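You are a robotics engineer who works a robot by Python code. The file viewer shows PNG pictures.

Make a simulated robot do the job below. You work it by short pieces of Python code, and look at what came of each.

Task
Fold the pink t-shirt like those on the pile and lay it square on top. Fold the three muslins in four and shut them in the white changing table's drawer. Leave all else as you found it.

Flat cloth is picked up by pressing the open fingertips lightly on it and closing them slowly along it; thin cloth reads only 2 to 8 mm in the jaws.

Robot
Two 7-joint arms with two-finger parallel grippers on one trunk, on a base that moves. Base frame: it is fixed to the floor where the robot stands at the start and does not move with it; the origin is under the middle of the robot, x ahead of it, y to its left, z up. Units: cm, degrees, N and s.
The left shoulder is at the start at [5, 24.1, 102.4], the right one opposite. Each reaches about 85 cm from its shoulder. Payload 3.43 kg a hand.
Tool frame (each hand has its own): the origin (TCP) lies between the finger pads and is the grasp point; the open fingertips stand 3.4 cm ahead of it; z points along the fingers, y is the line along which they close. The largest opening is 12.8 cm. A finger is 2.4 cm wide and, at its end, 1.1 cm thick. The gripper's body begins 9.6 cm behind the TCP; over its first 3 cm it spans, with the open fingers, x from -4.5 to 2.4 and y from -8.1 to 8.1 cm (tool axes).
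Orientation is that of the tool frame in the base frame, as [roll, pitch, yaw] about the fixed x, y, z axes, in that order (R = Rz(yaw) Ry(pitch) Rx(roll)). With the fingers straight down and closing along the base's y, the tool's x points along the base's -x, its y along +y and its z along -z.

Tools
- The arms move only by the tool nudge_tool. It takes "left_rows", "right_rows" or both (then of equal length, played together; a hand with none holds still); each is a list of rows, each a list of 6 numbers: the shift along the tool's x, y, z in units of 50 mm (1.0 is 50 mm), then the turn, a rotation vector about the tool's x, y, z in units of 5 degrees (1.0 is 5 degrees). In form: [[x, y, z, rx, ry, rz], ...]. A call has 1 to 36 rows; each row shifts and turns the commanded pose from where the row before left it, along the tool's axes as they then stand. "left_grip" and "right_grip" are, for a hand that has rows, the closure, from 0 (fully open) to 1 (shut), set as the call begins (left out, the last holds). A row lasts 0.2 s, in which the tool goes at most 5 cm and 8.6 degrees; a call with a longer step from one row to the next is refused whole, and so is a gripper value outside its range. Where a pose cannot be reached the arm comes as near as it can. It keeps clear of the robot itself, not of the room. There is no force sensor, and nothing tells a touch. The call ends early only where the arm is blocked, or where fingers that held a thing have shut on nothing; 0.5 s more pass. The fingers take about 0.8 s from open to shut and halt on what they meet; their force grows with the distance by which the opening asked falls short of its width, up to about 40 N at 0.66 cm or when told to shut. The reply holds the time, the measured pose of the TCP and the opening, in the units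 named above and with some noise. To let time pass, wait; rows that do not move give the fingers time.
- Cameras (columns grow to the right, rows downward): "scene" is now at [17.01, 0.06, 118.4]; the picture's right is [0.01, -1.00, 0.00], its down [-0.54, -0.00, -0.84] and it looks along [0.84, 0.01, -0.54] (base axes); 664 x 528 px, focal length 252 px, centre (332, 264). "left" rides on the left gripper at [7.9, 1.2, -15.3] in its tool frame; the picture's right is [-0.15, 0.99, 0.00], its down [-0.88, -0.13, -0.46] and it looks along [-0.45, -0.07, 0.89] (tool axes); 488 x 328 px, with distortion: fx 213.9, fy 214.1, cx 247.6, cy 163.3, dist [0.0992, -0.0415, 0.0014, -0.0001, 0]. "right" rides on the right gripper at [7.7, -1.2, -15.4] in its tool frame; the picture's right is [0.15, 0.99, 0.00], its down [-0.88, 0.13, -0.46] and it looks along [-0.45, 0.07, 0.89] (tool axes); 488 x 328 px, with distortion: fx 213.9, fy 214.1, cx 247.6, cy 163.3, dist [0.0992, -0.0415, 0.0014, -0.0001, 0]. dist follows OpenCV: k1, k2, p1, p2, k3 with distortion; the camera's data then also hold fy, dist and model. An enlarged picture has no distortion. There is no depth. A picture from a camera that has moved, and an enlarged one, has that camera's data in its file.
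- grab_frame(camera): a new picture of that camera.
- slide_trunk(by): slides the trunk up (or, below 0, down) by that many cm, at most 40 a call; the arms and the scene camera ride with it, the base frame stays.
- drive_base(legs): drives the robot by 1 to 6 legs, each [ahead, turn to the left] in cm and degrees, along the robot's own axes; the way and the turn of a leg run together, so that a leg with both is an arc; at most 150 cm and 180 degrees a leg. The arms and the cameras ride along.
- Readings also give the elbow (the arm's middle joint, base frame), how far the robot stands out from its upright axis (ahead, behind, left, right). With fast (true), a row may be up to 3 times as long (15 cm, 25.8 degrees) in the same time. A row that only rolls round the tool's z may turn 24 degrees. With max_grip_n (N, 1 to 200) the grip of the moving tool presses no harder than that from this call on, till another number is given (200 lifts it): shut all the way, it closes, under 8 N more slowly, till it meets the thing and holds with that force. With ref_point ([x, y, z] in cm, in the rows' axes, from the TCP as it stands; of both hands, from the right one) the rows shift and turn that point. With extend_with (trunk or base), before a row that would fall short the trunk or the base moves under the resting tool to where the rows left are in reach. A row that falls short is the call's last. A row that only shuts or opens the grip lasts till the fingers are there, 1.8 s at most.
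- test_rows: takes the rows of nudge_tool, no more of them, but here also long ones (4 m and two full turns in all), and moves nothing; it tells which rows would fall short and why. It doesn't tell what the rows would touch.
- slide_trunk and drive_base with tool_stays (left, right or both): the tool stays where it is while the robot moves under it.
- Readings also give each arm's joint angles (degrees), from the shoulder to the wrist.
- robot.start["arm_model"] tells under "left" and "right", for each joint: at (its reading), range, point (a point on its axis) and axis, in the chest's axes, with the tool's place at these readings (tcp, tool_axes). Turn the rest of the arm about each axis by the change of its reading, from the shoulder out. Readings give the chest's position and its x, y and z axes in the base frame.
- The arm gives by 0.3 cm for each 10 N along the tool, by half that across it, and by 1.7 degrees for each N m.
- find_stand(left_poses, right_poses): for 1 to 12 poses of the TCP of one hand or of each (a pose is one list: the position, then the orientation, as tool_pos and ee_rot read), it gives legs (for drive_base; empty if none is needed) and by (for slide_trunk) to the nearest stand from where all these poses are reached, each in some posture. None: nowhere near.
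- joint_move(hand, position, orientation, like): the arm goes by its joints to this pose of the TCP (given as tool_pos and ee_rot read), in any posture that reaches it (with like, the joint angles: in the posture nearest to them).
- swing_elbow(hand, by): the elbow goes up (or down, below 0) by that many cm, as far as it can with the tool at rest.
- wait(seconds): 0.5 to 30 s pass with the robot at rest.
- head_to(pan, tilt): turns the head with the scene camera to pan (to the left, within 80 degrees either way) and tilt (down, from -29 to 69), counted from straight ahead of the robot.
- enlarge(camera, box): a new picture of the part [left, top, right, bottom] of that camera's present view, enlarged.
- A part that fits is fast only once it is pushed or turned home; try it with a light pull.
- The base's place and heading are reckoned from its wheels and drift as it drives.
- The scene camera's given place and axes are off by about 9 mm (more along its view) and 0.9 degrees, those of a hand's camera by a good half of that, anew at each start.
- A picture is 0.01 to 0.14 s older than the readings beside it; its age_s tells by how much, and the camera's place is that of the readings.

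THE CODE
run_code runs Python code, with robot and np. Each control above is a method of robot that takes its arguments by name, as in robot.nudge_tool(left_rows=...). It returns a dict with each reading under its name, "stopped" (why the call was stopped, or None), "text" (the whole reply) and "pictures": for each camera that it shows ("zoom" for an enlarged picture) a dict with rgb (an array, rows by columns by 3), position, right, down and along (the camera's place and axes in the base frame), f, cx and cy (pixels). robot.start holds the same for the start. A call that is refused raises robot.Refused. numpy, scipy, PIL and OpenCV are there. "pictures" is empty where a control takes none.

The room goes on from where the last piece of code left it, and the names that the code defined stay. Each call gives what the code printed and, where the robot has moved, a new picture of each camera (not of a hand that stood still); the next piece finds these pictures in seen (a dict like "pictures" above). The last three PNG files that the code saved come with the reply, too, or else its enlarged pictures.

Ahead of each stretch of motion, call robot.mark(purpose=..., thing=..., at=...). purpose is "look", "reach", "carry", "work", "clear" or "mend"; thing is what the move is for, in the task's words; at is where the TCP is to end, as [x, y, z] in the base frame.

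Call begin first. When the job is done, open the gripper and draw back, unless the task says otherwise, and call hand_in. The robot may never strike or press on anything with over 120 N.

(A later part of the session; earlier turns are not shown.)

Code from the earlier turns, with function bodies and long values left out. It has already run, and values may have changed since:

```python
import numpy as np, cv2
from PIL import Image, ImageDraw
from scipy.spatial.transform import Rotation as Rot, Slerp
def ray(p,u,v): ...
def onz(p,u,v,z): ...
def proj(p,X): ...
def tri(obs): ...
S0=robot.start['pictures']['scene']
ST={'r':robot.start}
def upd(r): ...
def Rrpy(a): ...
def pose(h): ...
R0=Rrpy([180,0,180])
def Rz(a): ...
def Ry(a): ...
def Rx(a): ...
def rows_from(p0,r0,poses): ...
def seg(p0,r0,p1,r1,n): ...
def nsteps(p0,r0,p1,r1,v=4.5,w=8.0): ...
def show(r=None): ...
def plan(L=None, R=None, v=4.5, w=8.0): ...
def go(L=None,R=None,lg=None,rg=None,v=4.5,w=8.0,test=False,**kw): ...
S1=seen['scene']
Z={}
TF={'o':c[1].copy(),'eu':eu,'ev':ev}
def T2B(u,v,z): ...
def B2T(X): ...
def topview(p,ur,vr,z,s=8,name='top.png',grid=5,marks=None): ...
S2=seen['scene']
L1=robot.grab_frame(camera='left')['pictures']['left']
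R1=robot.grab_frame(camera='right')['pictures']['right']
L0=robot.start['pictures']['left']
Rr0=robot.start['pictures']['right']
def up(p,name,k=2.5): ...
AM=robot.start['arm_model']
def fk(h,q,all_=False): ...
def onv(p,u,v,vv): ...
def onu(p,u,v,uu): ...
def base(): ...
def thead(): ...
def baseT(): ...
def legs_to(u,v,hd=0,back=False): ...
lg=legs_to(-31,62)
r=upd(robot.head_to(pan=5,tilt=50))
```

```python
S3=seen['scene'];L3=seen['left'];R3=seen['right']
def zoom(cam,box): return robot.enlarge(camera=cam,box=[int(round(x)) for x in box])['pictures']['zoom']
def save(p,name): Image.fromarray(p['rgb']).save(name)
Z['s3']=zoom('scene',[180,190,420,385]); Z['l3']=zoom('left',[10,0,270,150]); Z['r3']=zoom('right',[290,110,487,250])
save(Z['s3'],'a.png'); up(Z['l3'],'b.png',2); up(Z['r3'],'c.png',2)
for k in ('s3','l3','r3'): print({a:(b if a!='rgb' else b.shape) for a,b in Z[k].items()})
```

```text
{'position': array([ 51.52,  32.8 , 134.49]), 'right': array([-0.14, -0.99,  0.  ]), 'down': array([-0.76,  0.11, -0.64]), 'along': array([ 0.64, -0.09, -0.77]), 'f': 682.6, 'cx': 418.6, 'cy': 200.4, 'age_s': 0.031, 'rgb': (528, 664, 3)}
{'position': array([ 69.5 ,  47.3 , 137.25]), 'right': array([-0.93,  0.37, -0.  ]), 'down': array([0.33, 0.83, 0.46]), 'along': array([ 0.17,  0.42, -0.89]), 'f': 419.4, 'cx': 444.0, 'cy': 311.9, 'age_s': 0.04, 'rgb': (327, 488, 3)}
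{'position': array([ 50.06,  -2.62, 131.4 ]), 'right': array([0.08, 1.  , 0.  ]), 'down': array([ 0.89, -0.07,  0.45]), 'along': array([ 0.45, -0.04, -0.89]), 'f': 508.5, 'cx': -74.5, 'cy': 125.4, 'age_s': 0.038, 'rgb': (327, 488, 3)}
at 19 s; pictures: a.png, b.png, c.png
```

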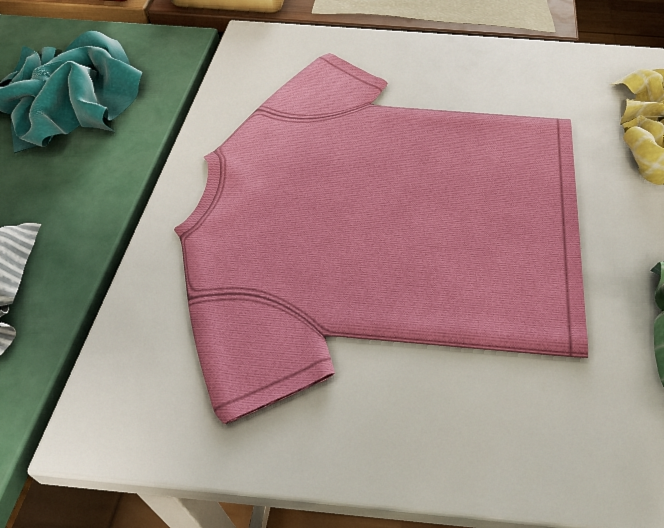

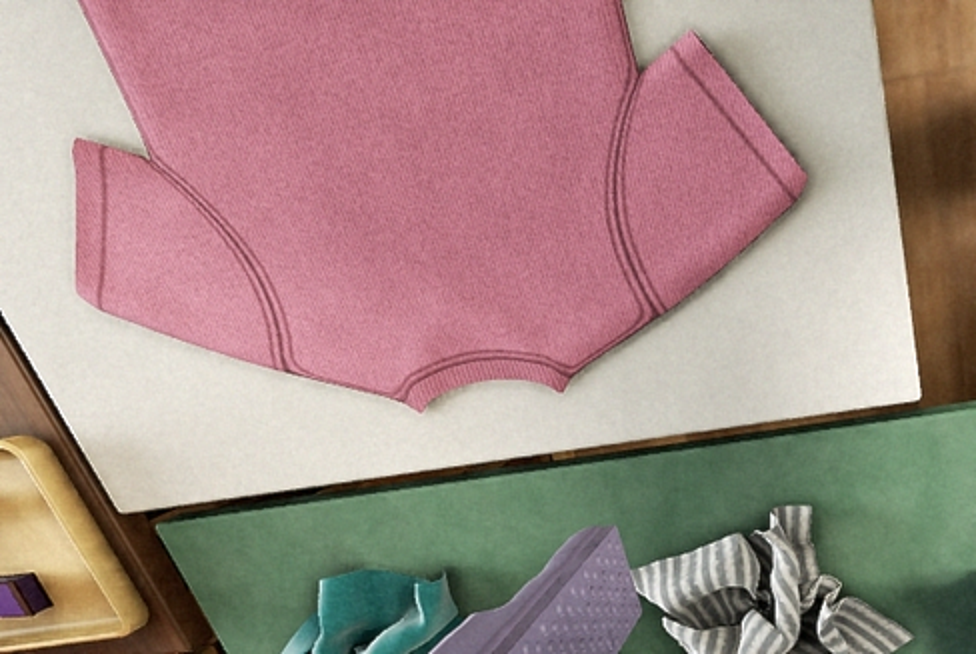

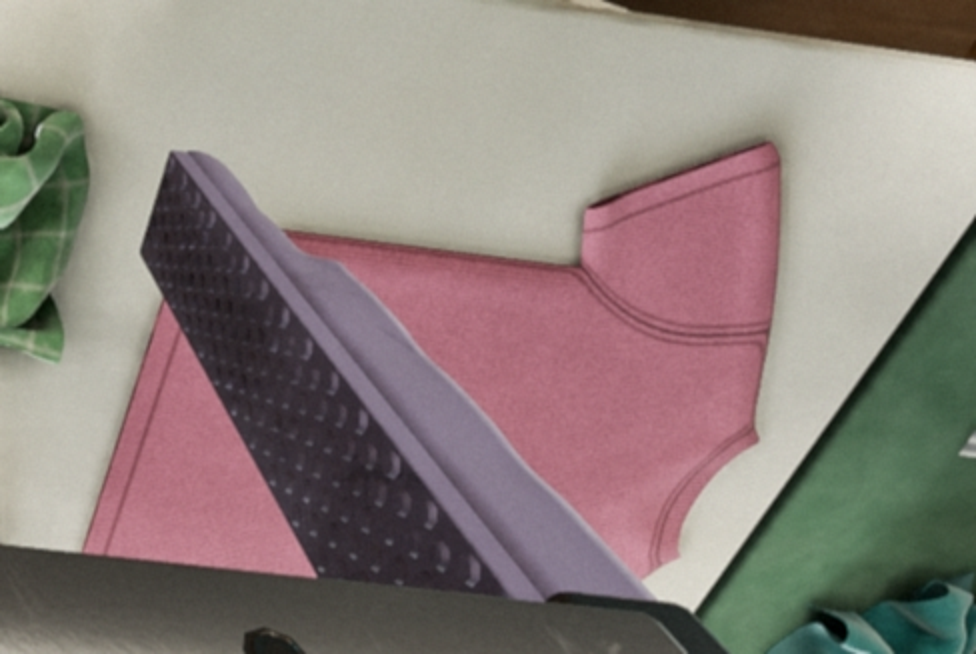

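```python
O={'nkN':[(175,229),(563/2,392/2),(759/2,441/2)],'nkF':[(204,157),(420/2,413/2),(679/2,559/2)],'pitN':[(326,336),(640/2,70/2),(581/2,266/2)],
'slNlo':[(333,373),(694/2,31/2),(586/2,209/2)],'slNhi':[(224,422),(808/2,177/2),(772/2,142/2)],
'pitF':[(373,104),(149/2,156/2),None],'slFlo':[(387,82),(76/2,138/2),None],'slFhi':[(330,53),(77/2,294/2),None],'tNL':[(27,472),(920/2,400/2),None],'tFL':[(229,20),(120/2,513/2),None]}
P3=[Z['s3'],Z['l3'],Z['r3']]
for k,o in O.items():
    out=[]
    for i,j in ((0,1),(0,2),(1,2)):
        if o[i] and o[j]:
            X,e=tri([(P3[i],*o[i]),(P3[j],*o[j])]); out.append((B2T(X),round(e[0],2)))
    print(k,out)
for k,o in O.items(): print(k,[B2T(onz(P3[i],*o[i],80.5))[:2] for i in range(3) if o[i]])
```

```text
nkN [(array([20.51, 88.67, 84.54]), np.float64(0.34)), (array([22.32, 89.93, 80.97]), np.float64(0.89)), (array([21.64, 89.49, 80.71]), np.float64(0.15))]
nkF [(array([29.87, 88.76, 84.4 ]), np.float64(0.29)), (array([32.  , 89.92, 81.13]), np.float64(0.84)), (array([31.41, 89.49, 80.89]), np.float64(0.22))]
pitN [(array([11.39, 72.94, 83.72]), np.float64(0.32)), (array([12.5 , 73.19, 80.61]), np.float64(0.74)), (array([11.79, 72.73, 80.63]), np.float64(0.08))]
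slNlo [(array([ 8.04, 71.72, 84.04]), np.float64(0.3)), (array([ 9.23, 72.02, 80.29]), np.float64(0.76)), (array([ 8.38, 71.35, 80.57]), np.float64(0.02))]
slNhi [(array([ 3.32, 79.21, 84.08]), np.float64(0.27)), (array([ 4.04, 80.  , 80.35]), np.float64(0.85)), (array([ 3.28, 79.31, 80.52]), np.float64(0.12))]
pitF [(array([39.79, 73.01, 83.83]), np.float64(0.43))]
slFlo [(array([42.66, 71.78, 84.64]), np.float64(0.42))]
slFhi [(array([47.65, 79.18, 84.2 ]), np.float64(0.45))]
tNL [(array([-1.5 , 92.46, 83.8 ]), np.float64(0.15))]
tFL [(array([51.72, 92.17, 85.12]), np.float64(0.39))]
nkN [array([23.75, 90.6 ]), array([21.89, 89.5 ]), array([21.59, 89.7 ])]
nkF [array([33.71, 90.67]), array([31.89, 89.53]), array([31.44, 89.86])]
pitN [array([13.38, 73.41]), array([11.9 , 72.69]), array([11.76, 72.84])]
slNlo [array([ 9.96, 72.18]), array([ 8.41, 71.33]), array([ 8.39, 71.41])]
slNhi [array([ 4.88, 80.23]), array([ 3.41, 79.29]), array([ 3.16, 79.34])]
pitF [array([43.97, 73.49]), array([41.89, 72.83])]
slFlo [array([48.05, 72.35]), array([45.65, 71.38])]
slFhi [array([52.92, 80.22]), array([50.54, 79.36])]
tNL [array([-0.47, 94.31]), array([-1.63, 93.29])]
tFL [array([58.55, 94.83]), array([55.94, 93.38])]
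at 19 s; pictures: none, as the robot has not moved
```

```python
def tool2base(h,X,r=None):
    r=r or ST['r']; return np.array(r[h+'_tool_pos'])+Rrpy(r[h+'_ee_rot']).apply(X)
def annot(p,pts,name,k=2,col=(255,255,0)):
    I=Image.fromarray(p['rgb']).resize((int(p['rgb'].shape[1]*k),int(p['rgb'].shape[0]*k)),Image.BICUBIC); d=ImageDraw.Draw(I)
    for i,(x,y) in enumerate(proj(p,pts)*k): d.ellipse([x-3,y-3,x+3,y+3],outline=col); d.text((x+4,y+2),str(i),fill=col)
    if name: I.save(name)
    return I
tips=np.array([[x,y,3.4] for y in (-6.4,6.4) for x in (1.2,-1.2)]+[[1.2,-7.5,3.4],[1.2,7.5,3.4]])
Z['lt']=zoom('left',[150,70,350,205]);Z['rt']=zoom('right',[150,70,350,205]);Z['st']=zoom('scene',[0,140,190,300]);Z['st2']=zoom('scene',[580,260,663,330])
annot(Z['lt'],tool2base('left',tips),'a.png');annot(Z['rt'],tool2base('right',tips),'b.png')
A=annot(Z['st'],tool2base('left',tips),None,1);B=annot(Z['st2'],tool2base('right',tips),None,1)
I=Image.new('RGB',(1328,528));I.paste(A,(0,0));I.paste(B,(664,0));I.save('c.png')
RD3=ST['r']
```

```text
at 19 s; pictures: a.png, b.png, c.png
```

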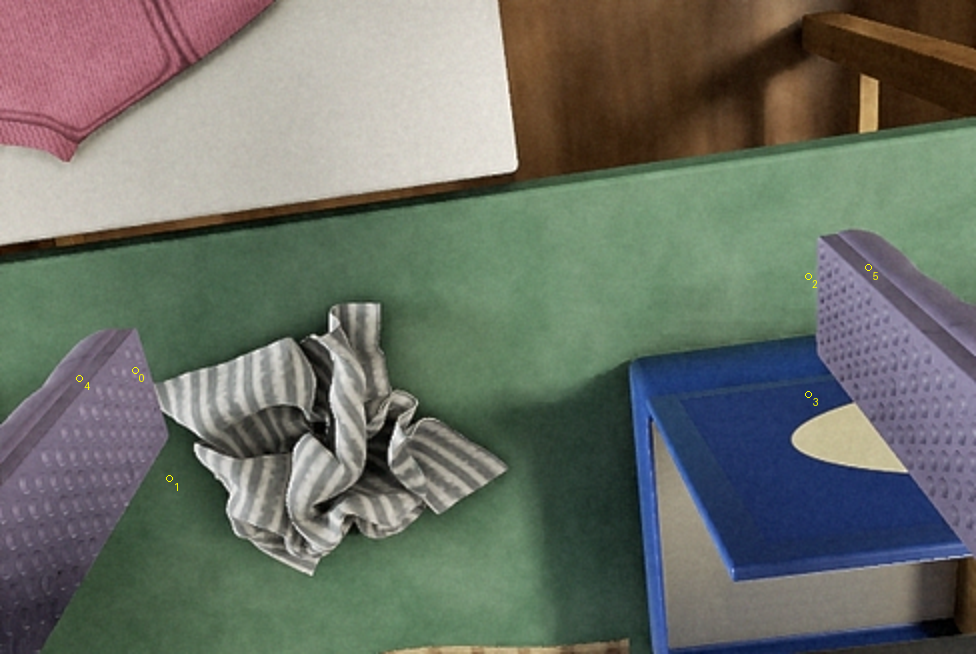

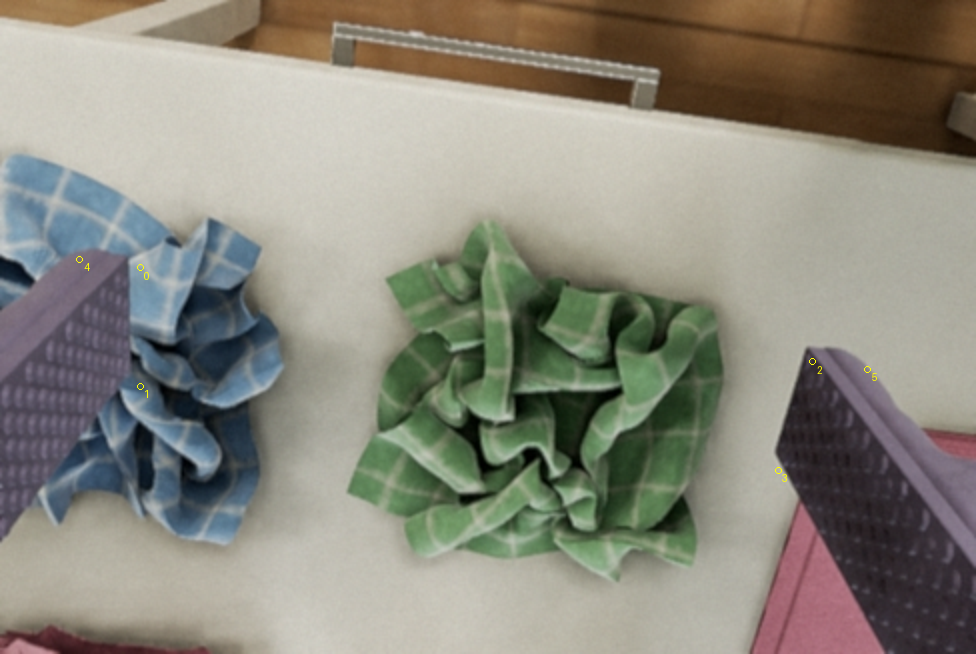

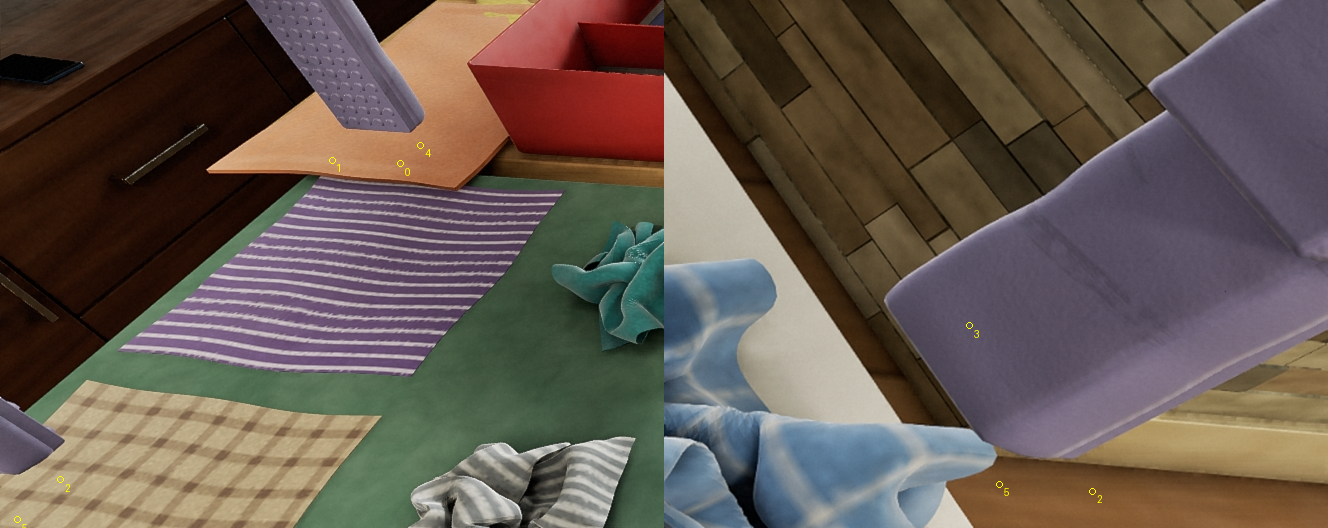

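```python
from scipy.optimize import least_squares
CAL={c:np.zeros(6) for c in ('scene','left','right')}
def fix(p,cam,cal=None):
    c=(cal or CAL)[cam]; M=np.stack([p['right'],p['down'],p['along']],1).astype(float)
    U,_,Vt=np.linalg.svd(M); M=U@Vt
    N=M@Rot.from_rotvec(np.radians(c[:3])).as_matrix()
    q=dict(p); q['right'],q['down'],q['along']=N[:,0],N[:,1],N[:,2]; q['position']=np.array(p['position'])+M@c[3:]; return q
KN=[] # known points: (pic,cam,u,v,X,sigma_cm)
TL=tool2base('left',tips,RD3);TR=tool2base('right',tips,RD3)
for i,(u,v) in enumerate([(135,329),(168,435),(818,236),(818,353)]): KN.append((Z['lt'],'left',u/2,v/2,TL[i],0.05))
for i,(u,v) in enumerate([(129,256),(129,370),(808,348),(776,452)]): KN.append((Z['rt'],'right',u/2,v/2,TR[i],0.05))
for i,(u,v) in [(0,(411,131)),(1,(344,127)),(2,(64,440))]: KN.append((Z['st'],'scene',u,v,TL[i],0.1))
KN.append((Z['st2'],'scene',404,459,TR[2],0.15))
PT={k:[(P3[i],c,*o[i]) for i,c in enumerate(('scene','left','right')) if o[i]] for k,o in O.items()}
PT['tNR']=[(S3,'scene',663.5,412),(R3,'right',105,67)]
PT.pop('tNR')
PT['gc']=[(S3,'scene',508,351),(Z['rt'],'right',386/2,279/2)]
PZ={k:('shirt' if k[0]!='t' else 'table') for k in O}
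def rerr(p,u,v,X):
    o,d=ray(p,u,v); e=(X-o)-d*((X-o)@d); return e
def bundle():
    keys=list(PT); cams=('scene','left','right')
    X0=[tri([(fix(p,c),u,v) for p,c,u,v in PT[k]])[0] for k in keys]
    x0=np.r_[np.concatenate([CAL[c] for c in cams]),80,np.concatenate(X0)]
    def f(x):
        cal={c:x[6*i:6*i+6] for i,c in enumerate(cams)}; res=[]
        res+=list(cal['scene']/np.array([.6,.6,.6,.6,.6,.9]))
        for c in cams[1:]: res+=list(cal[c]/np.array([.35,.35,.35,.35,.35,.5]))
        for p,c,u,v,X,s in KN: res+=list(rerr(fix(p,c,cal),u,v,X)/s)
        for i,k in enumerate(keys):
            X=x[19+3*i:22+3*i]
            for p,c,u,v in PT[k]: res+=list(rerr(fix(p,c,cal),u,v,X)/0.12)
            if k in PZ: res.append((X[2]-x[18]-(0.6 if PZ[k]=='shirt' else 0))/(0.3 if PZ[k]=='shirt' else 0.08))
        return np.array(res)
    s=least_squares(f,x0); x=s.x
    for i,c in enumerate(cams): CAL[c]=x[6*i:6*i+6].copy()
    cov=np.linalg.inv(s.jac.T@s.jac)
    print('cost',s.cost,len(s.fun),'H',x[18],'+-',cov[18,18]**.5); print(CAL)
    return {k:x[19+3*i:22+3*i] for i,k in enumerate(keys)},x[18]
XP,Hest=bundle()
for k,X in XP.items(): print(k,B2T(X))
for p,c,u,v,X,s in KN: print(c,rerr(fix(p,c),u,v,X))
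```

```text
cost 17.995874018340974 145 H 79.41586209443825 +- 0.39304306804882694
{'scene': array([-0.35,  0.2 , -0.75, -0.35,  0.56, -0.07]), 'left': array([ 0.08,  0.02, -0.46, -0.07,  0.8 ,  0.26]), 'right': array([ 0.02, -0.1 ,  0.3 ,  0.17,  0.28,  0.18])}
nkN [22.53 90.46 79.96]
nkF [32.55 90.6  79.93]
pitN [12.48 73.36 80.03]
slNlo [ 9.03 72.   80.03]
slNhi [ 3.86 80.01 80.04]
pitF [43.03 73.67 79.87]
slFlo [46.65 72.38 80.17]
slFhi [51.74 80.38 79.9 ]
tNL [-1.38 94.27 79.42]
tFL [57.55 94.94 79.43]
gc [ 8.71 25.92 79.99]
left [-0.02 -0.05 -0.02]
left [-0.    0.06  0.02]
left [-0.01 -0.03 -0.01]
left [0.04 0.04 0.02]
right [-0.05  0.01 -0.02]
right [0.06 0.02 0.02]
right [-0.06  0.01 -0.02]
right [ 0.06 -0.03  0.02]
scene [-0.03  0.03 -0.03]
scene [-0.04  0.06  0.  ]
scene [ 0.09 -0.08 -0.03]
scene [-0.09 -0.1   0.1 ]
at 19 s; pictures: none, as the robot has not moved
```

```python
H=79.4
def grab(cam): return fix(robot.grab_frame(camera=cam)['pictures'][cam],cam)
def zf(cam,box): return fix(zoom(cam,box),cam)
NR=onz(fix(R3,'right'),105,67,H); NL=XP['tNL']; FL=XP['tFL']; FR=onz(fix(S3,'scene'),539,215,H)
print(np.linalg.norm(NR-NL),np.linalg.norm(FL-NL),np.linalg.norm(FR-FL),np.linalg.norm(FR-NR))
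def setframe(pairs):
    # pairs: (base xyz, table uv) ; rigid 2D fit
    A=np.array([t for _,t in pairs],float);B=np.array([b[:2] for b,_ in pairs],float)
    a=A-A.mean(0);b=B-B.mean(0); th=np.arctan2((a[:,0]*b[:,1]-a[:,1]*b[:,0]).sum(),(a*b).sum())
    TF['eu']=np.array([np.cos(th),np.sin(th),0]);TF['ev']=np.array([-np.sin(th),np.cos(th),0])
    TF['o']=np.r_[B.mean(0)-A.mean(0)[0]*TF['eu'][:2]-A.mean(0)[1]*TF['ev'][:2],0]
    print('heading',np.degrees(th),'resid',[B2T(b)[:2]-t for b,t in pairs])
setframe([(NR,(0,0)),(NL,(0,97.5)),(FL,(59,97.5)),(FR,(59,0))])
for k,X in XP.items(): print(k,B2T(X))
def mosaic(cam,ur,vr,z,s=12,name='top.png',grid=5,marks=None,tile=130):
    p=grab(cam); Hh,Ww=p['rgb'].shape[:2]
    us=np.arange(ur[1],ur[0],-1/s); vs=np.arange(vr[1],vr[0],-1/s)
    U,V=np.meshgrid(us,vs,indexing='ij')
    X=TF['o']+U.reshape(-1,1)*TF['eu']+V.reshape(-1,1)*TF['ev']+np.array([0,0,z])
    front=((X-p['position'])@p['along'])/np.linalg.norm(X-p['position'],axis=1)>0.5
    q=proj(p,X); ok=front&(q[:,0]>=0)&(q[:,0]<Ww)&(q[:,1]>=0)&(q[:,1]<Hh)
    im=np.zeros((len(X),3),np.uint8)
    x0,y0=q[ok].min(0);x1,y1=q[ok].max(0); tw=tile*Ww/Hh; th=tile
    nx=int(np.ceil((x1-x0)/tw));ny=int(np.ceil((y1-y0)/th)); tw=(x1-x0)/nx; th=(y1-y0)/ny
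    for i in range(nx):
        for j in range(ny):
            b=[x0+i*tw,y0+j*th,x0+(i+1)*tw,y0+(j+1)*th]
            m=ok&(q[:,0]>=b[0])&(q[:,0]<=b[2])&(q[:,1]>=b[1])&(q[:,1]<=b[3])
            if not m.any(): continue
            zp=zf(cam,[max(0,b[0]-3),max(0,b[1]-3),min(Ww,b[2]+3),min(Hh,b[3]+3)])
            qq=proj(zp,X).reshape(U.shape+(2,)).astype(np.float32)
            t=cv2.remap(np.ascontiguousarray(zp['rgb']),qq[...,0]-0.5,qq[...,1]-0.5,cv2.INTER_LINEAR,borderMode=cv2.BORDER_REPLICATE).reshape(-1,3)
            im[m]=t[m]
    im=im.reshape(U.shape+(3,)); ST['top']=(im.copy(),ur,vr,s,z,p)
    I=Image.fromarray(im); d=ImageDraw.Draw(I,'RGBA')
    if grid:
        for u in np.arange(np.ceil(ur[0]/grid)*grid,ur[1],grid):
            y=(ur[1]-u)*s; d.line([(0,y),(I.width,y)],fill=(0,0,0,40)); d.text((2,y-11),f'{u:g}',fill=(255,0,0,255))
        for v in np.arange(np.ceil(vr[0]/grid)*grid,vr[1],grid):
            x=(vr[1]-v)*s; d.line([(x,0),(x,I.height)],fill=(0,0,0,40)); d.text((x+2,2),f'{v:g}',fill=(0,0,255,255))
    for m in marks or []:
        x=(vr[1]-m[1])*s;y=(ur[1]-m[0])*s; d.ellipse([x-3,y-3,x+3,y+3],outline=(255,0,0,255),width=2)
    if name: I.save(name)
    return I
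mosaic('scene',(-3,62),(-2,100),H+0.4,s=12)
Z['pile2']=zf('scene',[472,205,578,285]); save(Z['pile2'],'a.png')
```

```text
95.92754127542132 58.9361114799752 96.19206962256364 59.319238969945474
heading -12.993195777254392 resid [array([-0.1 ,  0.88]), array([-0.02, -0.7 ]), array([-0.09, -0.74]), array([0.21, 0.56])]
nkN [23.84 92.7  79.96]
nkF [33.86 92.72 79.93]
pitN [13.58 75.72 80.03]
slNlo [10.12 74.41 80.03]
slNhi [ 5.04 82.48 80.04]
pitF [44.13 75.66 79.87]
slFlo [47.74 74.33 80.17]
slFhi [52.92 82.27 79.9 ]
tNL [-0.02 96.8  79.42]
tFL [58.91 96.76 79.43]
gc [ 9.23 28.33 79.99]
at 19 s; pictures: top.png, a.png
```

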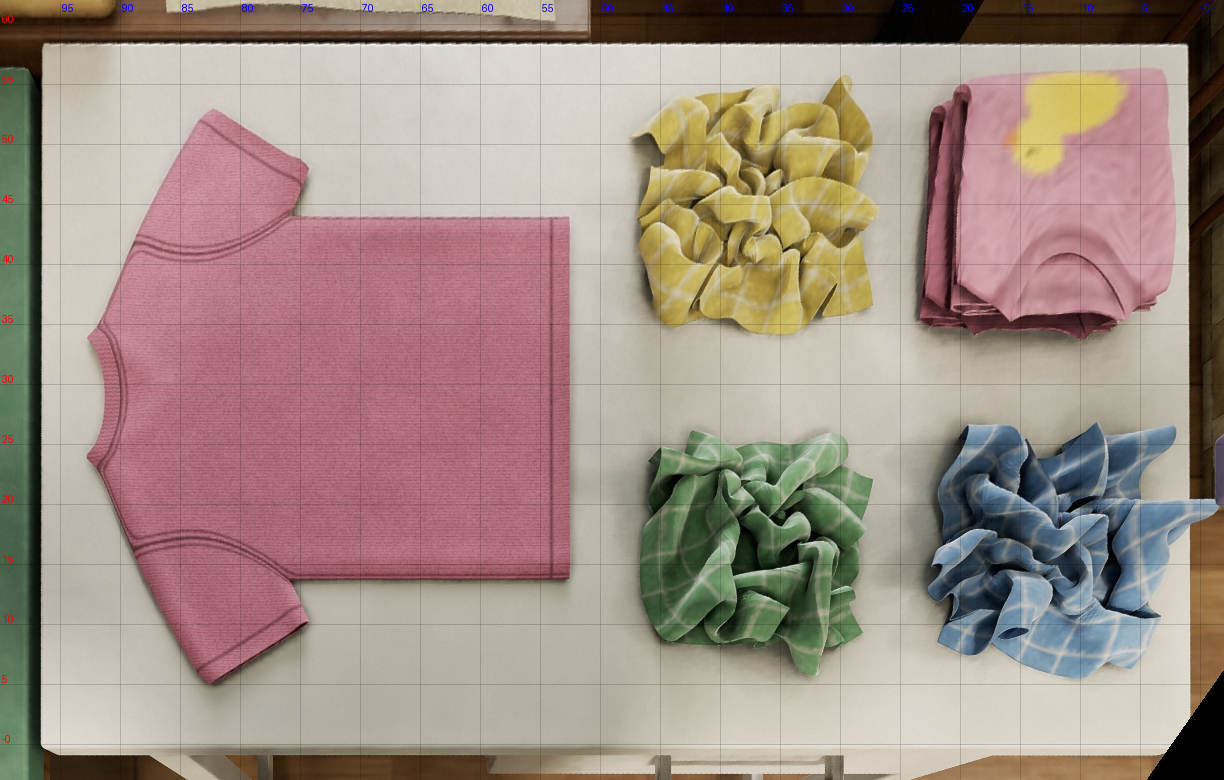

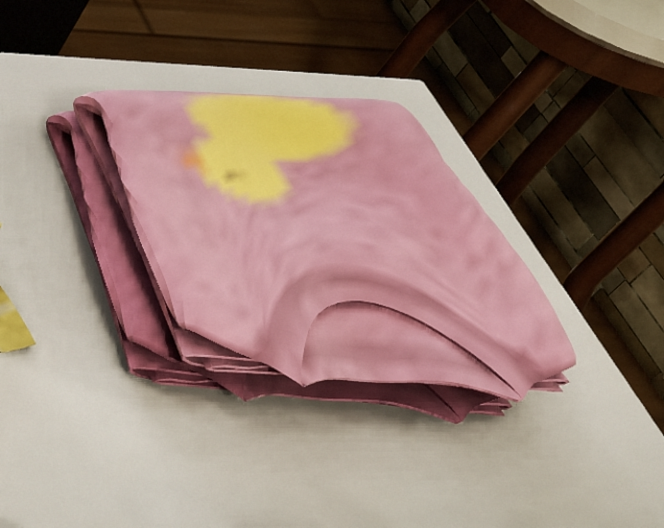

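```python
X,e=tri([(fix(Z['lt'],'left'),735/2,580/2),(fix(S1,'scene'),41,236)]); print('lid far top',B2T(X),e)
X2,e=tri([(fix(Z['lt'],'left'),630/2,365/2),(fix(S3,'scene'),113,385)]); print('box corner',B2T(X2),e)
for z in (105,108,111): print(z,B2T(onz(fix(L3,'left'),282,187,z)),B2T(onz(fix(L3,'left'),400,180,z)),B2T(onz(fix(L3,'left'),460,172,z)),B2T(onz(fix(S2,'scene'),339/1.6,122/1.6,z)))
def chest():
    r=ST['r']; return np.array(r['chest position']),np.array(r['chest axes']).T
def RT(yaw=0,fwd=0,side=0):
    # tool orientation in the table frame: yaw about vertical; fwd: fingers point toward +u; side: fingers point toward +v
    return Rz(thead())*Ry(-fwd)*Rx(side)*Rz(yaw)*R0
def ik(h,pos,R,q0,C=None,M=None,reg=0.02):
    if C is None: C,M=chest()
    p=M.T@(np.array(pos)-C); Rm=M.T@R.as_matrix(); lo,hi=np.array(AM[h]['range']).T
    q0=np.clip(np.array(q0,float),lo+.01,hi-.01)
    def f(q):
        t,Rt=fk(h,q); return np.r_[(t-p)*3,Rot.from_matrix(Rm.T@Rt).as_rotvec(degrees=True),(q-q0)*reg]
    s=least_squares(f,q0,bounds=(lo,hi)); t,Rt,pts=fk(h,s.x,True)
    return s.x,np.linalg.norm(s.fun[:6]),pts@M.T+C
def simarm(h,wps,C=None,M=None,q=None,verbose=True):
    q=np.array(ST['r'][h+'_joint angles']) if q is None else q; cur=pose(h); 
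    for wp in wps:
        for p,r in seg(*cur,wp[0],wp[1],nsteps(*cur,wp[0],wp[1],4,10)): q,e,pts=ik(h,p,r,q,C,M)
        cur=(wp[0],wp[1])
        if verbose: print(B2T(wp[0]),'q',q.round(0),'err %.2f'%e,'elbow',B2T(pts[3]))
    return q
print(RT(0,30,0).apply([0,0,1])@TF['eu'],RT(0,0,30).apply([0,0,1])@TF['ev'])
zt=H+3.4
simarm('left',[(T2B(7,81.5,105),RT(90)),(T2B(6.5,81.5,zt),RT(90)),(T2B(-3.5,81.5,zt),RT(90)),(T2B(10,81.5,zt+10),RT(90)),(T2B(23,81.5,zt+1),RT(90,-15))])
simarm('right',[(T2B(14,55,95),RT(90)),(T2B(14.7,55,zt),RT(90)),(T2B(4.7,55,zt),RT(90)),(T2B(10,55,zt+4),RT(90)),(T2B(16,55,zt+1),RT(90,-20))])
print(B2T(ST['r']['left_elbow']),baseT())
```

```text
lid far top [ -5.33 104.02 109.54] [np.float64(0.11368062415442388), np.float64(0.11368062415442161)]
box corner [ -5.32 108.88  80.24] [np.float64(0.20660596403143214), np.float64(0.20660596403145529)]
105 [ -2.85 106.11 105.  ] [-22.58 107.25 105.  ] [-31.56 106.89 105.  ] [-39.96 118.99 105.  ]
108 [ -2.59 104.07 108.  ] [-20.48 105.1  108.  ] [-28.64 104.78 108.  ] [-40.74 109.62 108.  ]
111 [ -2.32 102.03 111.  ] [-18.39 102.96 111.  ] [-25.71 102.67 111.  ] [-41.52 100.26 111.  ]
0.4999999999999999 0.5000000000000001
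[  7.   81.5 105. ] q [-37. 147.  43. 121. -56.  62. -29.] err 0.02 elbow [ -7.56 104.24 141.83]
[ 6.5 81.5 82.8] q [-66. 147.  31. 122. -96.  36.  -9.] err 9.20 elbow [  0.13 104.48 130.61]
[-3.5 81.5 82.8] q [ -66.  147.   27.  137. -116.   38.   15.] err 8.26 elbow [  0.09 104.58 130.52]
[10.  81.5 92.8] q [-62. 146.  46. 116. -79.  57. -20.] err 0.01 elbow [ -0.68 104.54 132.48]
[23.  81.5 83.8] q [-66. 147.  35.  95. -58.  42. -52.] err 29.49 elbow [  0.15 104.39 130.7 ]
[14. 55. 95.] q [ 89.  29. -94. 101.  88. -86. -18.] err 0.01 elbow [  3.09  27.07 120.79]
[14.7 55.  82.8] q [  78.   26. -101.   93.   78.  -74.  -20.] err 0.00 elbow [  3.02  28.61 114.84]
[ 4.7 55.  82.8] q [  76.   31. -104.  115.   70.  -76.   -2.] err 0.01 elbow [  1.68  26.12 114.21]
[10.  55.  86.8] q [  81.   30. -100.  107.   78.  -79.  -11.] err 0.01 elbow [  2.43  26.56 116.56]
[16.  55.  83.8] q [ 75.  16. -95.  65.  96. -89. -41.] err 0.03 elbow [  4.27  33.61 113.43]
[-22.69 109.7  144.  ] (array([-30.02,  64.34]), np.float64(-0.006804222745607547))
at 19 s; pictures: none, as the robot has not moved
```

```python
def jac(h,q):
    t,Rt=fk(h,q); J=np.zeros((6,7))
    for i in range(7):
        d=np.zeros(7);d[i]=1e-3; t2,R2=fk(h,q+d); J[:3,i]=(t2-t)/1e-3; J[3:,i]=Rot.from_matrix(R2@Rt.T).as_rotvec(degrees=True)/1e-3
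    return J
def mn(h,q,p,Rm,W=np.ones(7)):
    q=q.copy(); lo,hi=np.array(AM[h]['range']).T
    for it in range(8):
        t,Rt=fk(h,q); e=np.r_[p-t,Rot.from_matrix(Rm@Rt.T).as_rotvec(degrees=True)]
        if np.linalg.norm(e)<0.01: break
        J=jac(h,q); w=W.copy()
        for k in range(3):
            dq=w*(J.T@np.linalg.solve((J*w)@J.T+1e-4*np.eye(6),e))
            bad=((q+dq>hi)|(q+dq<lo))&(w>1e-5)
            if not bad.any(): break
            w[bad]=1e-6
        q=np.clip(q+dq*min(1,10/np.abs(dq).max()),lo,hi)
    return q,np.linalg.norm(e)
def track(h,q,p0,r0,p1,r1):
    for p,r in seg(p0,r0,p1,r1,nsteps(p0,r0,p1,r1,1.5,4)): q,e=mn(h,q,p,r.as_matrix())
    return q,e
print(track('right',np.array(AM['right']['at']),[37.18,-2.46,-8.13],R0,[30,-33,-5.4],R0),'true [116.9, 76.4, -79.9, 124.2, 117.7, -115.3, 54.7]')
print(track('left',np.array(AM['left']['at']),[31.74,30.6,-9.2],R0,[31,27,0.6],Rz(90)*R0),'true [-0.9, 135.0, 31.2, 116.5, -38.0, 89.9, -49.9]')
C,M=chest()
def postures(h,pos,R,seed,C=None,M=None):
    out=[]
    for q1 in (70,85,100,115,130,145):
        s=np.array(seed,float); s[0]=q1
        q,e,pts=ik(h,pos,R,s,C,M,reg=np.array([.3,.001,.001,.001,.001,.001,.001]))
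        print(q.round(0),'err %.2f'%e,'elbow',B2T(pts[3])); out.append(q)
    return out
for P,Rr in [((7,81.5,100),RT(90)),((6.5,81.5,zt),RT(90)),((-3.5,81.5,zt),RT(90)),((23,81.5,zt+1),RT(90,-15))]:
    print(P); postures('left',T2B(*P),Rr,[105,40,-100,115,-80,85,-20])
```

```text
(array([ 119.12,   76.37,  -82.34,  124.02,  117.76, -114.88,   54.38]), np.float64(0.00047552864756619665)) true [116.9, 76.4, -79.9, 124.2, 117.7, -115.3, 54.7]
(array([  0.86, 137.7 ,  27.79, 116.21, -36.06,  88.1 , -52.64]), np.float64(4.415163987814614e-06)) true [-0.9, 135.0, 31.2, 116.5, -38.0, 89.9, -49.9]
(7, 81.5, 100)
[ 70.  43. -63. 123. -95. 109. -15.] err 0.00 elbow [ -2.21 108.49 114.11]
[ 85.  47. -80. 123. -89.  97. -14.] err 0.00 elbow [ -2.31 109.82 119.74]
[100.  47. -97. 123. -84.  87. -15.] err 0.00 elbow [ -2.65 109.93 125.03]
[ 115.   44. -114.  123.  -78.   76.  -17.] err 0.00 elbow [ -3.27 108.89 130.51]
[ 130.   37. -132.  123.  -69.   63.  -21.] err 0.00 elbow [ -4.35 106.   136.81]
[ 142.   25. -147.  123.  -56.   48.  -30.] err 0.20 elbow [ -5.99 100.67 142.84]
(6.5, 81.5, 82.80000000000001)
[  70.   45.  -96.  117. -112.   78.  -16.] err 0.00 elbow [ -3.12 109.15 113.22]
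[  85.   42. -114.  117. -107.   67.  -12.] err 0.00 elbow [ -0.88 108.03 118.44]
[ 100.   35. -133.  117. -100.   53.   -8.] err 0.00 elbow [  1.35 104.86 124.59]
[ 110.   24. -147.  117.  -93.   39.   -5.] err 0.25 elbow [  2.72 100.   129.85]
[ 111.   24. -147.  117.  -92.   39.   -6.] err 1.06 elbow [  2.66  99.95 130.1 ]
[ 111.   24. -147.  117.  -92.   39.   -6.] err 1.87 elbow [  2.6   99.89 130.35]
(-3.5, 81.5, 82.80000000000001)
[  70.   49. -106.  135. -122.   78.    1.] err 0.00 elbow [ -4.62 110.7  113.42]
[  85.   45. -122.  135. -119.   69.    7.] err 0.00 elbow [ -1.76 109.05 118.28]
[ 100.   35. -139.  135. -117.   55.   16.] err 0.00 elbow [  1.24 105.07 124.43]
[ 108.   26. -147.  135. -117.   45.   22.] err 0.57 elbow [  2.62 101.16 128.39]
[ 109.   25. -147.  135. -115.   45.   21.] err 1.66 elbow [  2.65 100.79 128.9 ]
[ 110.   25. -147.  135. -113.   44.   21.] err 2.75 elbow [  2.68 100.41 129.4 ]
(23, 81.5, 83.80000000000001)
[ 70.  18. -79.  53. -99.  94. -56.] err 0.00 elbow [  3.47  96.44 111.44]
[  85.   17. -114.   53.  -69.   80.  -58.] err 0.00 elbow [  5.15  95.69 117.92]
[  97.    7. -147.   54.  -36.   67.  -67.] err 0.31 elbow [  5.99  91.43 123.32]
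[  98.    8. -147.   56.  -37.   65.  -66.] err 1.54 elbow [  5.89  91.86 124.01]
[  99.    9. -147.   59.  -38.   64.  -65.] err 2.68 elbow [  5.79  92.24 124.6 ]
[ 100.   10. -147.   61.  -39.   62.  -64.] err 3.74 elbow [  5.69  92.57 125.13]
at 19 s; pictures: none, as the robot has not moved
```

```python
def lidclear(pts):
    # min distance from arm axis to the lid's top edge (with tab)
    lid=[T2B(u,104,109.6) for u in np.linspace(-41,-5.3,20)]+[T2B(u,103.5,113) for u in (-26,-23,-20)]
    A=np.concatenate([np.linspace(a,b,10) for a,b in zip(pts[:-1],pts[1:])])
    return min(np.linalg.norm(A-l,axis=1).min() for l in lid)
def simjoint(h,q1):
    q0=np.array(ST['r'][h+'_joint angles']); C,M=chest(); a=M@fk(h,q0)[0]+C; b=M@fk(h,q1)[0]+C
    for t in np.linspace(0,1,9):
        tc,Rt,pts=fk(h,q0+(q1-q0)*t,True); tc=M@tc+C; pts=pts@M.T+C
        s=np.clip((tc-a)@(b-a)/((b-a)@(b-a)),0,1)
        print('%.2f'%t,B2T(tc),'dev %.1f'%np.linalg.norm(tc-a-s*(b-a)),'elbow',B2T(pts[3]),'lid %.1f'%lidclear(np.vstack([pts[[1,3,5]],tc])))
for yaw,seed in ((90,[105,46,-103,123,-82,83,-15]),(-90,[105,46,-103,123,98,-83,-15])):
    q,e,pts=ik('left',T2B(7,81.5,103),RT(yaw),seed); print(q,e); simjoint('left',q)
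```

```text
[ 108.45   46.78 -100.36  122.04  -77.65   86.14  -16.15] 0.003191199950987229
0.00 [  1.13  91.31 122.01] dev 0.0 elbow [-22.67 109.67 144.02] lid 16.7
0.12 [  1.26  97.05 120.89] dev 5.9 elbow [-26.8  113.93 139.15] lid 14.8
0.25 [  1.47  99.81 117.76] dev 9.5 elbow [-28.35 117.1  133.07] lid 11.4
0.38 [  2.48  99.19 113.85] dev 10.8 elbow [-27.08 118.99 127.05] lid 10.1
0.50 [  4.03  95.71 110.36] dev 9.3 elbow [-23.32 119.54 122.32] lid 8.9
0.62 [  5.37  90.62 107.81] dev 5.9 elbow [-17.88 118.76 119.84] lid 7.8
0.75 [  6.01  85.54 105.94] dev 2.3 elbow [-11.94 116.75 120.11] lid 8.0
0.88 [  6.25  82.11 104.3 ] dev 0.4 elbow [ -6.7  113.67 123.08] lid 10.4
1.00 [  7.   81.5 103. ] dev 0.0 elbow [ -3.21 109.72 128.19] lid 13.5
[ 108.45   46.81 -100.37  122.04  102.35  -86.15  -16.18] 0.0031964361797785453
0.00 [  1.13  91.31 122.01] dev 0.0 elbow [-22.67 109.67 144.02] lid 16.7
0.12 [  4.07  85.95 125.91] dev 7.2 elbow [-26.8  113.93 139.15] lid 15.5
0.25 [  8.91  85.67 134.47] dev 15.7 elbow [-28.36 117.09 133.08] lid 13.4
0.38 [ 14.78  90.83 140.18] dev 22.7 elbow [-27.09 118.99 127.06] lid 11.0
0.50 [ 21.62  94.92 138.03] dev 26.3 elbow [-23.32 119.54 122.32] lid 9.0
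0.62 [ 26.85  91.91 129.25] dev 26.7 elbow [-17.89 118.76 119.85] lid 7.8
0.75 [ 25.9   83.61 117.98] dev 22.6 elbow [-11.95 116.75 120.11] lid 8.0
0.88 [ 17.76  78.22 107.91] dev 12.3 elbow [ -6.71 113.67 123.08] lid 10.4
1.00 [  7.   81.5 103. ] dev 0.0 elbow [ -3.22 109.74 128.18] lid 13.5
at 19 s; pictures: none, as the robot has not moved
```

```python
qL,e,pts=ik('left',T2B(7,81.5,104),RT(90),[128,40,-125,123,-70,66,-20],reg=np.array([.3,.001,.001,.001,.001,.001,.001])); print(qL,e); simjoint('left',qL)
robot.mark(purpose='reach',thing='pink t-shirt',at=list(T2B(6.5,81.5,zt)))
r=upd(robot.joint_move(hand='left',position=list(T2B(7,81.5,104)),orientation=list(RT(90).as_euler('xyz',degrees=True)),like=list(qL))); print(r['text'])
simarm('left',[(T2B(6.5,81.5,zt),RT(90))])
```

```text
[ 128.     41.8  -120.99  121.66  -67.78   73.33  -20.95] 1.0564998447574843e-05
0.00 [  1.13  91.31 122.01] dev 0.0 elbow [-22.67 109.67 144.02] lid 16.7
0.12 [  1.4   96.87 121.05] dev 5.6 elbow [-27.44 114.18 138.71] lid 15.1
0.25 [  2.    98.84 118.03] dev 8.6 elbow [-28.94 117.42 132.04] lid 12.3
0.38 [  3.53  96.87 114.52] dev 8.6 elbow [-26.95 119.21 125.8 ] lid 10.4
0.50 [  5.23  91.84 111.77] dev 5.6 elbow [-22.15 119.48 121.62] lid 8.6
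0.62 [  6.04  85.63 109.83] dev 1.3 elbow [-15.95 118.28 120.63] lid 8.1
0.75 [  5.82  80.59 107.89] dev 2.7 elbow [-10.06 115.78 123.08] lid 9.7
0.88 [  5.67  78.81 105.57] dev 3.4 elbow [ -6.07 112.23 128.43] lid 12.8
1.00 [  7.   81.5 104. ] dev 0.0 elbow [ -5.08 107.87 135.47] lid 15.7
time: 24.5
left_tool_pos: [76.07, 43.91, 103.98]
left_ee_rot: [-179.9, 0.0, -103.1]
left_gripper_width: 12.8
left_joint angles: [125.5, 42.9, -118.0, 121.8, -69.3, 75.3, -20.0]
left_elbow: [70.6, 72.7, 134.5]
right_tool_pos: [57.96, -3.3, 116.01]
right_ee_rot: [179.9, 0.0, 166.9]
right_gripper_width: 12.8
right_joint angles: [114.9, 76.1, -77.6, 124.0, 117.6, -115.8, 55.0]
right_elbow: [37.0, -19.7, 125.7]
trunk travel left (down, up): [-38.5, 1.6]
robot x, y, heading: [36.16, 35.55, -13.0]
stands out: [45.0, 28.0, 51.0, 60.0]
chest position: [36.27, 35.61, 121.37]
chest axes: [[0.9738, -0.2274, 0.0], [0.2274, 0.9738, 0.0001], [0.0, -0.0001, 1.0]]
head pan, tilt: [4.9, 49.9]
[ 6.5 81.5 82.8] q [  99.   35. -132.  117. -100.   54.   -8.] err 0.00 elbow [  1.27 105.04 124.34]
at 24 s; pictures: scene, left
```

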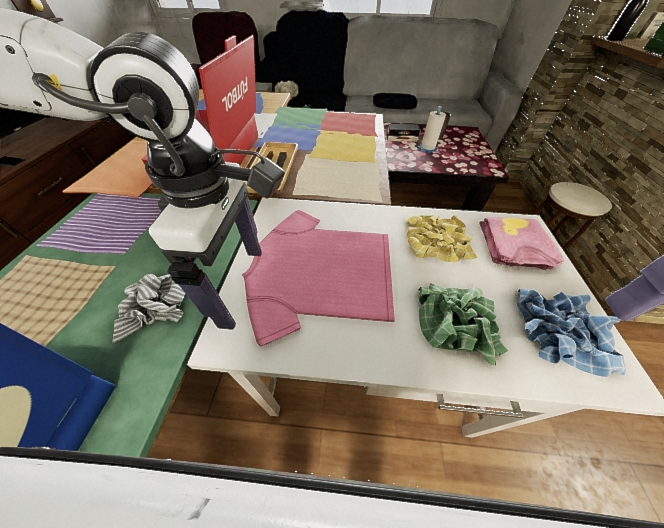

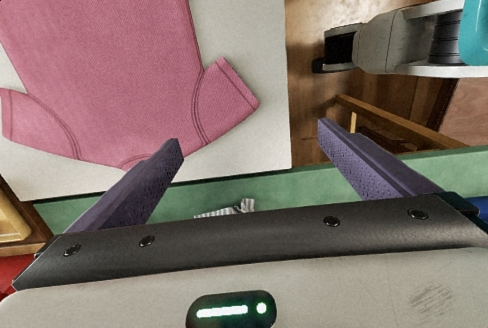

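```python
def W(u,v,h,R,speed=None):
    # waypoint whose fingertips' middle is at table coords (u,v), h above the table
    p=T2B(u,v,H+h)-R.apply([0,0,3.4])
    return (p,R) if speed is None else (p,R,speed)
def tipT(h):
    p,R=pose(h); x=B2T(p+R.apply([0,0,3.4])); x[2]-=H; return x
def G(w): return float(np.clip(1-w/12.8,0,1))
_show=show
def show(r=None):
    r=r or ST['r']
    print('t',r['time'],'stopped',r['stopped'])
    for h in ('left','right'): print(' ',h,'tip',tipT(h),'w',r[h+'_gripper_width'],'q',np.round(r[h+'_joint angles']).astype(int),'elbow',B2T(r[h+'_elbow']).round(0))
Z['l4']=zf('left',[150,30,310,190]); save(Z['l4'],'a.png')
r=go(L=[W(7,81.5,10,RT(90)),W(6.7,81.5,2.5,RT(90),3)],R=[W(14,53,12,RT(90)),W(14.7,55,2.5,RT(90),3)],lg=G(4.2),rg=G(4.2))
```

```text
t 28.1 stopped None
  left tip [ 6.65 81.5   2.51] w 4.24 q [  99   39 -126  119  -99   60  -10] elbow [  0. 107. 124.]
  right tip [14.64 54.99  2.41] w 4.16 q [ 80  26 -99  95  79 -77 -19] elbow [  3.  28. 116.]
at 28 s; pictures: scene, right, left, a.png
```

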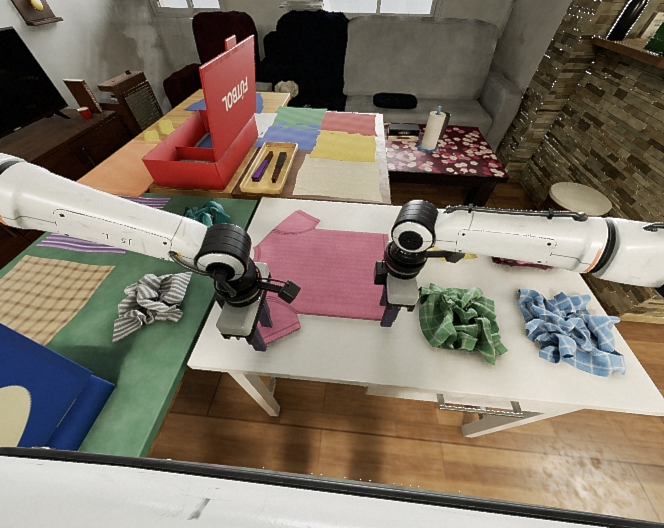

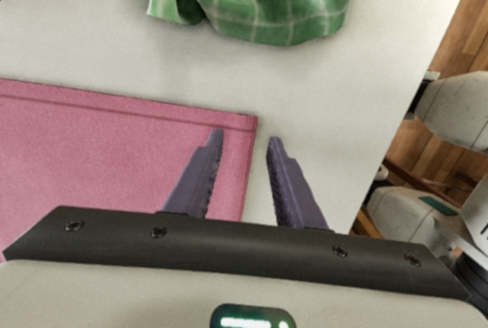

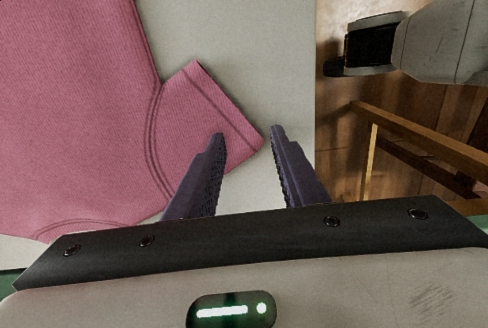

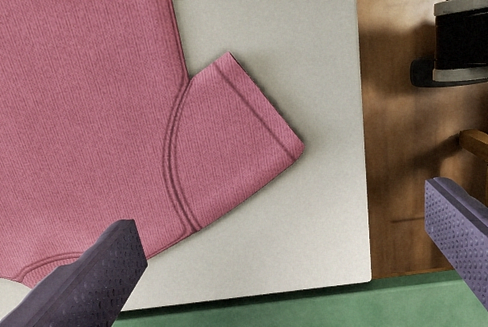

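```python
Z['l5']=zoom('left',[140,40,320,165]);Z['r5']=zoom('right',[170,80,330,190])
up(Z['l5'],'a.png');up(Z['r5'],'b.png')
```

```text
at 28 s; pictures: a.png, b.png
```

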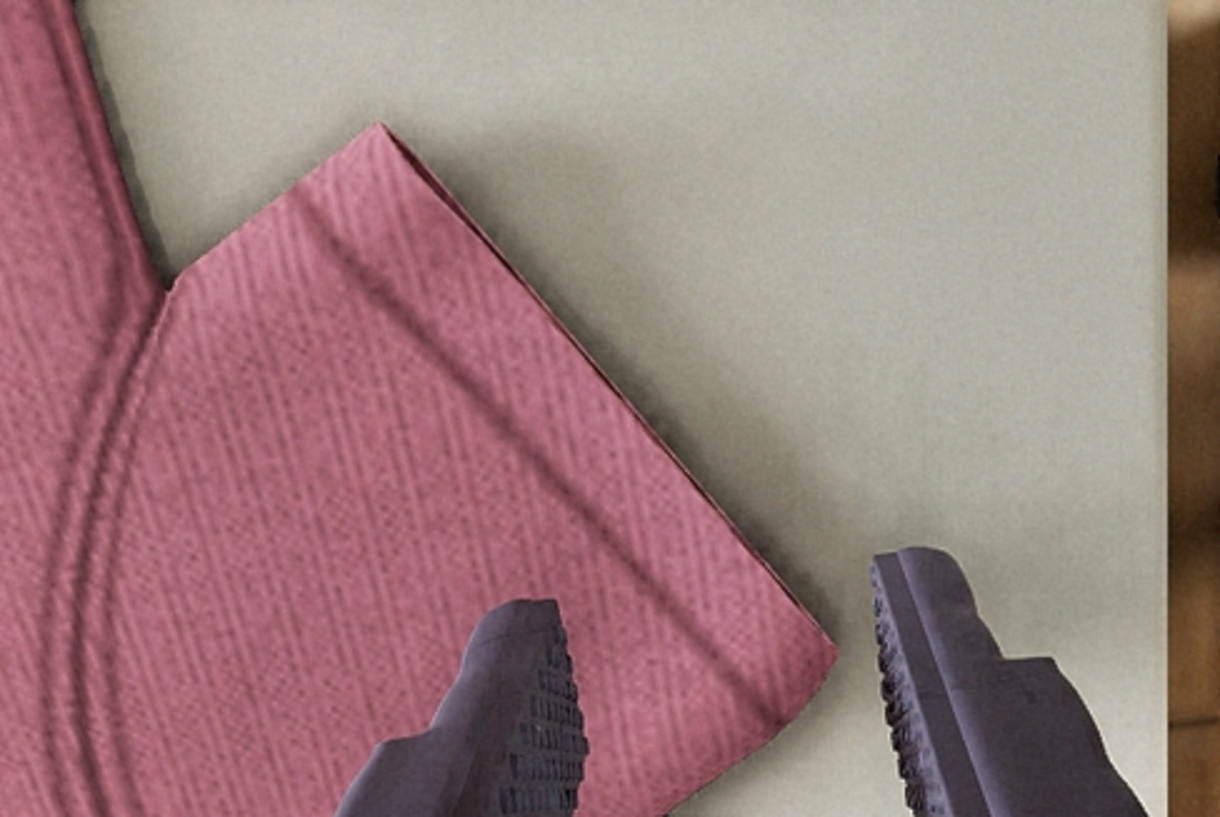

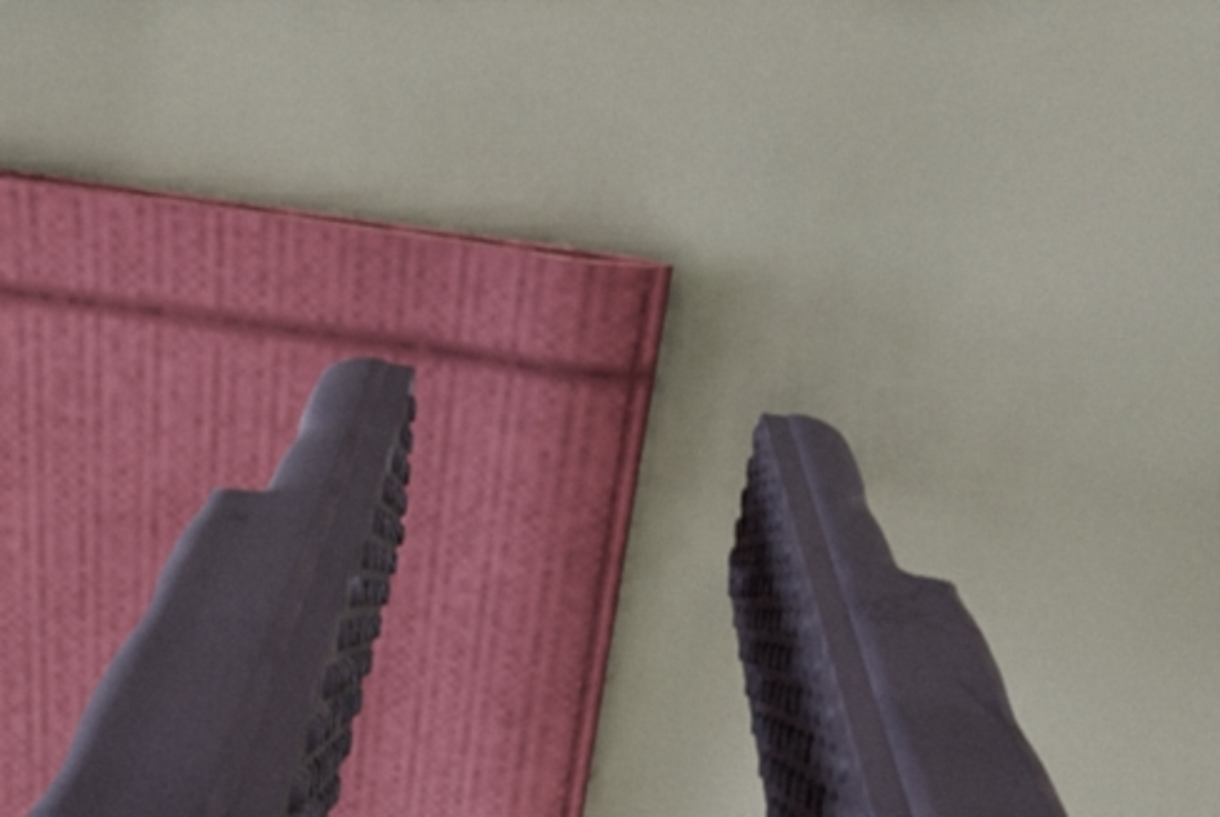

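```python
PT['slNlo'].append((Z['l5'],'left',381/2.5,121/2.5)); PT['pitN'].append((Z['l5'],'left',169/2.5,293/2.5))
PT['hemN']=[(Z['s3'],'scene',588,357),(Z['r5'],'right',672/2.5,266/2.5)]; PZ['hemN']='shirt'
for h,zz,pp in (('left',Z['l5'],[(555,599),(874,556)]),('right',Z['r5'],[(414,367),(763,414)])):
    w=ST['r'][h+'_gripper_width']/2
    for s,(u,v) in zip((-1,1),pp): KN.append((zz,h,u/2.5,v/2.5,tool2base(h,[1.2,s*w,3.4]),0.08))
XP,Hest=bundle()
for k,X in XP.items(): print(k,B2T(X))
print(B2T(tri([(Z['l4'],230,51),(fix(Z['l5'],'left'),381/2.5,121/2.5)])[0]))
print(B2T(onz(fix(Z['l5'],'left'),838/2.5,652/2.5,Hest+.4)))
```

```text
cost 26.773752067752557 170 H 79.51874515077326 +- 0.28056911707593546
{'scene': array([-0.35,  0.19, -0.74, -0.34,  0.56, -0.07]), 'left': array([ 0.11,  0.04, -0.44, -0.08,  0.81,  0.27]), 'right': array([-0.03, -0.05,  0.3 ,  0.14,  0.23,  0.17])}
nkN [23.76 92.66 80.07]
nkF [33.77 92.67 80.05]
pitN [13.54 75.77 80.08]
slNlo [10.08 74.35 80.14]
slNhi [ 5.01 82.46 80.13]
pitF [44.02 75.65 79.97]
slFlo [47.62 74.32 80.27]
slFhi [52.78 82.24 80.  ]
tNL [-0.04 96.76 79.52]
tFL [58.76 96.7  79.53]
gc [ 9.22 28.35 80.  ]
hemN [13.7  52.71 80.16]
[ 9.96 74.26 80.82]
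[ 5.02 82.41 79.92]
at 28 s; pictures: none, as the robot has not moved
```

```python
r=go(L=[W(6.7,81.5,1.0,RT(90),1.5),W(6.7,81.5,0.1,RT(90),0.5)],R=[W(14.7,54.7,1.0,RT(90),1.5),W(14.7,54.7,0.1,RT(90),0.5)])
print(r['left_ee_rot'],r['right_ee_rot'])
Z['l6']=zoom('left',[170,80,330,190]);Z['r6']=zoom('right',[170,80,330,190])
```

```text
t 29.0 stopped None
  left tip [ 6.71 81.47  0.78] w 4.2 q [  96   38 -127  117 -101   59   -9] elbow [  1. 106. 123.]
  right tip [14.74 54.68  0.77] w 4.12 q [  78   27 -100   94   77  -75  -20] elbow [  3.  28. 115.]
[-179.7, 0.1, -103.1] [-179.4, 0.3, -103.2]
at 29 s; pictures: scene, right, left, 046_zoom.png, 047_zoom.png
```

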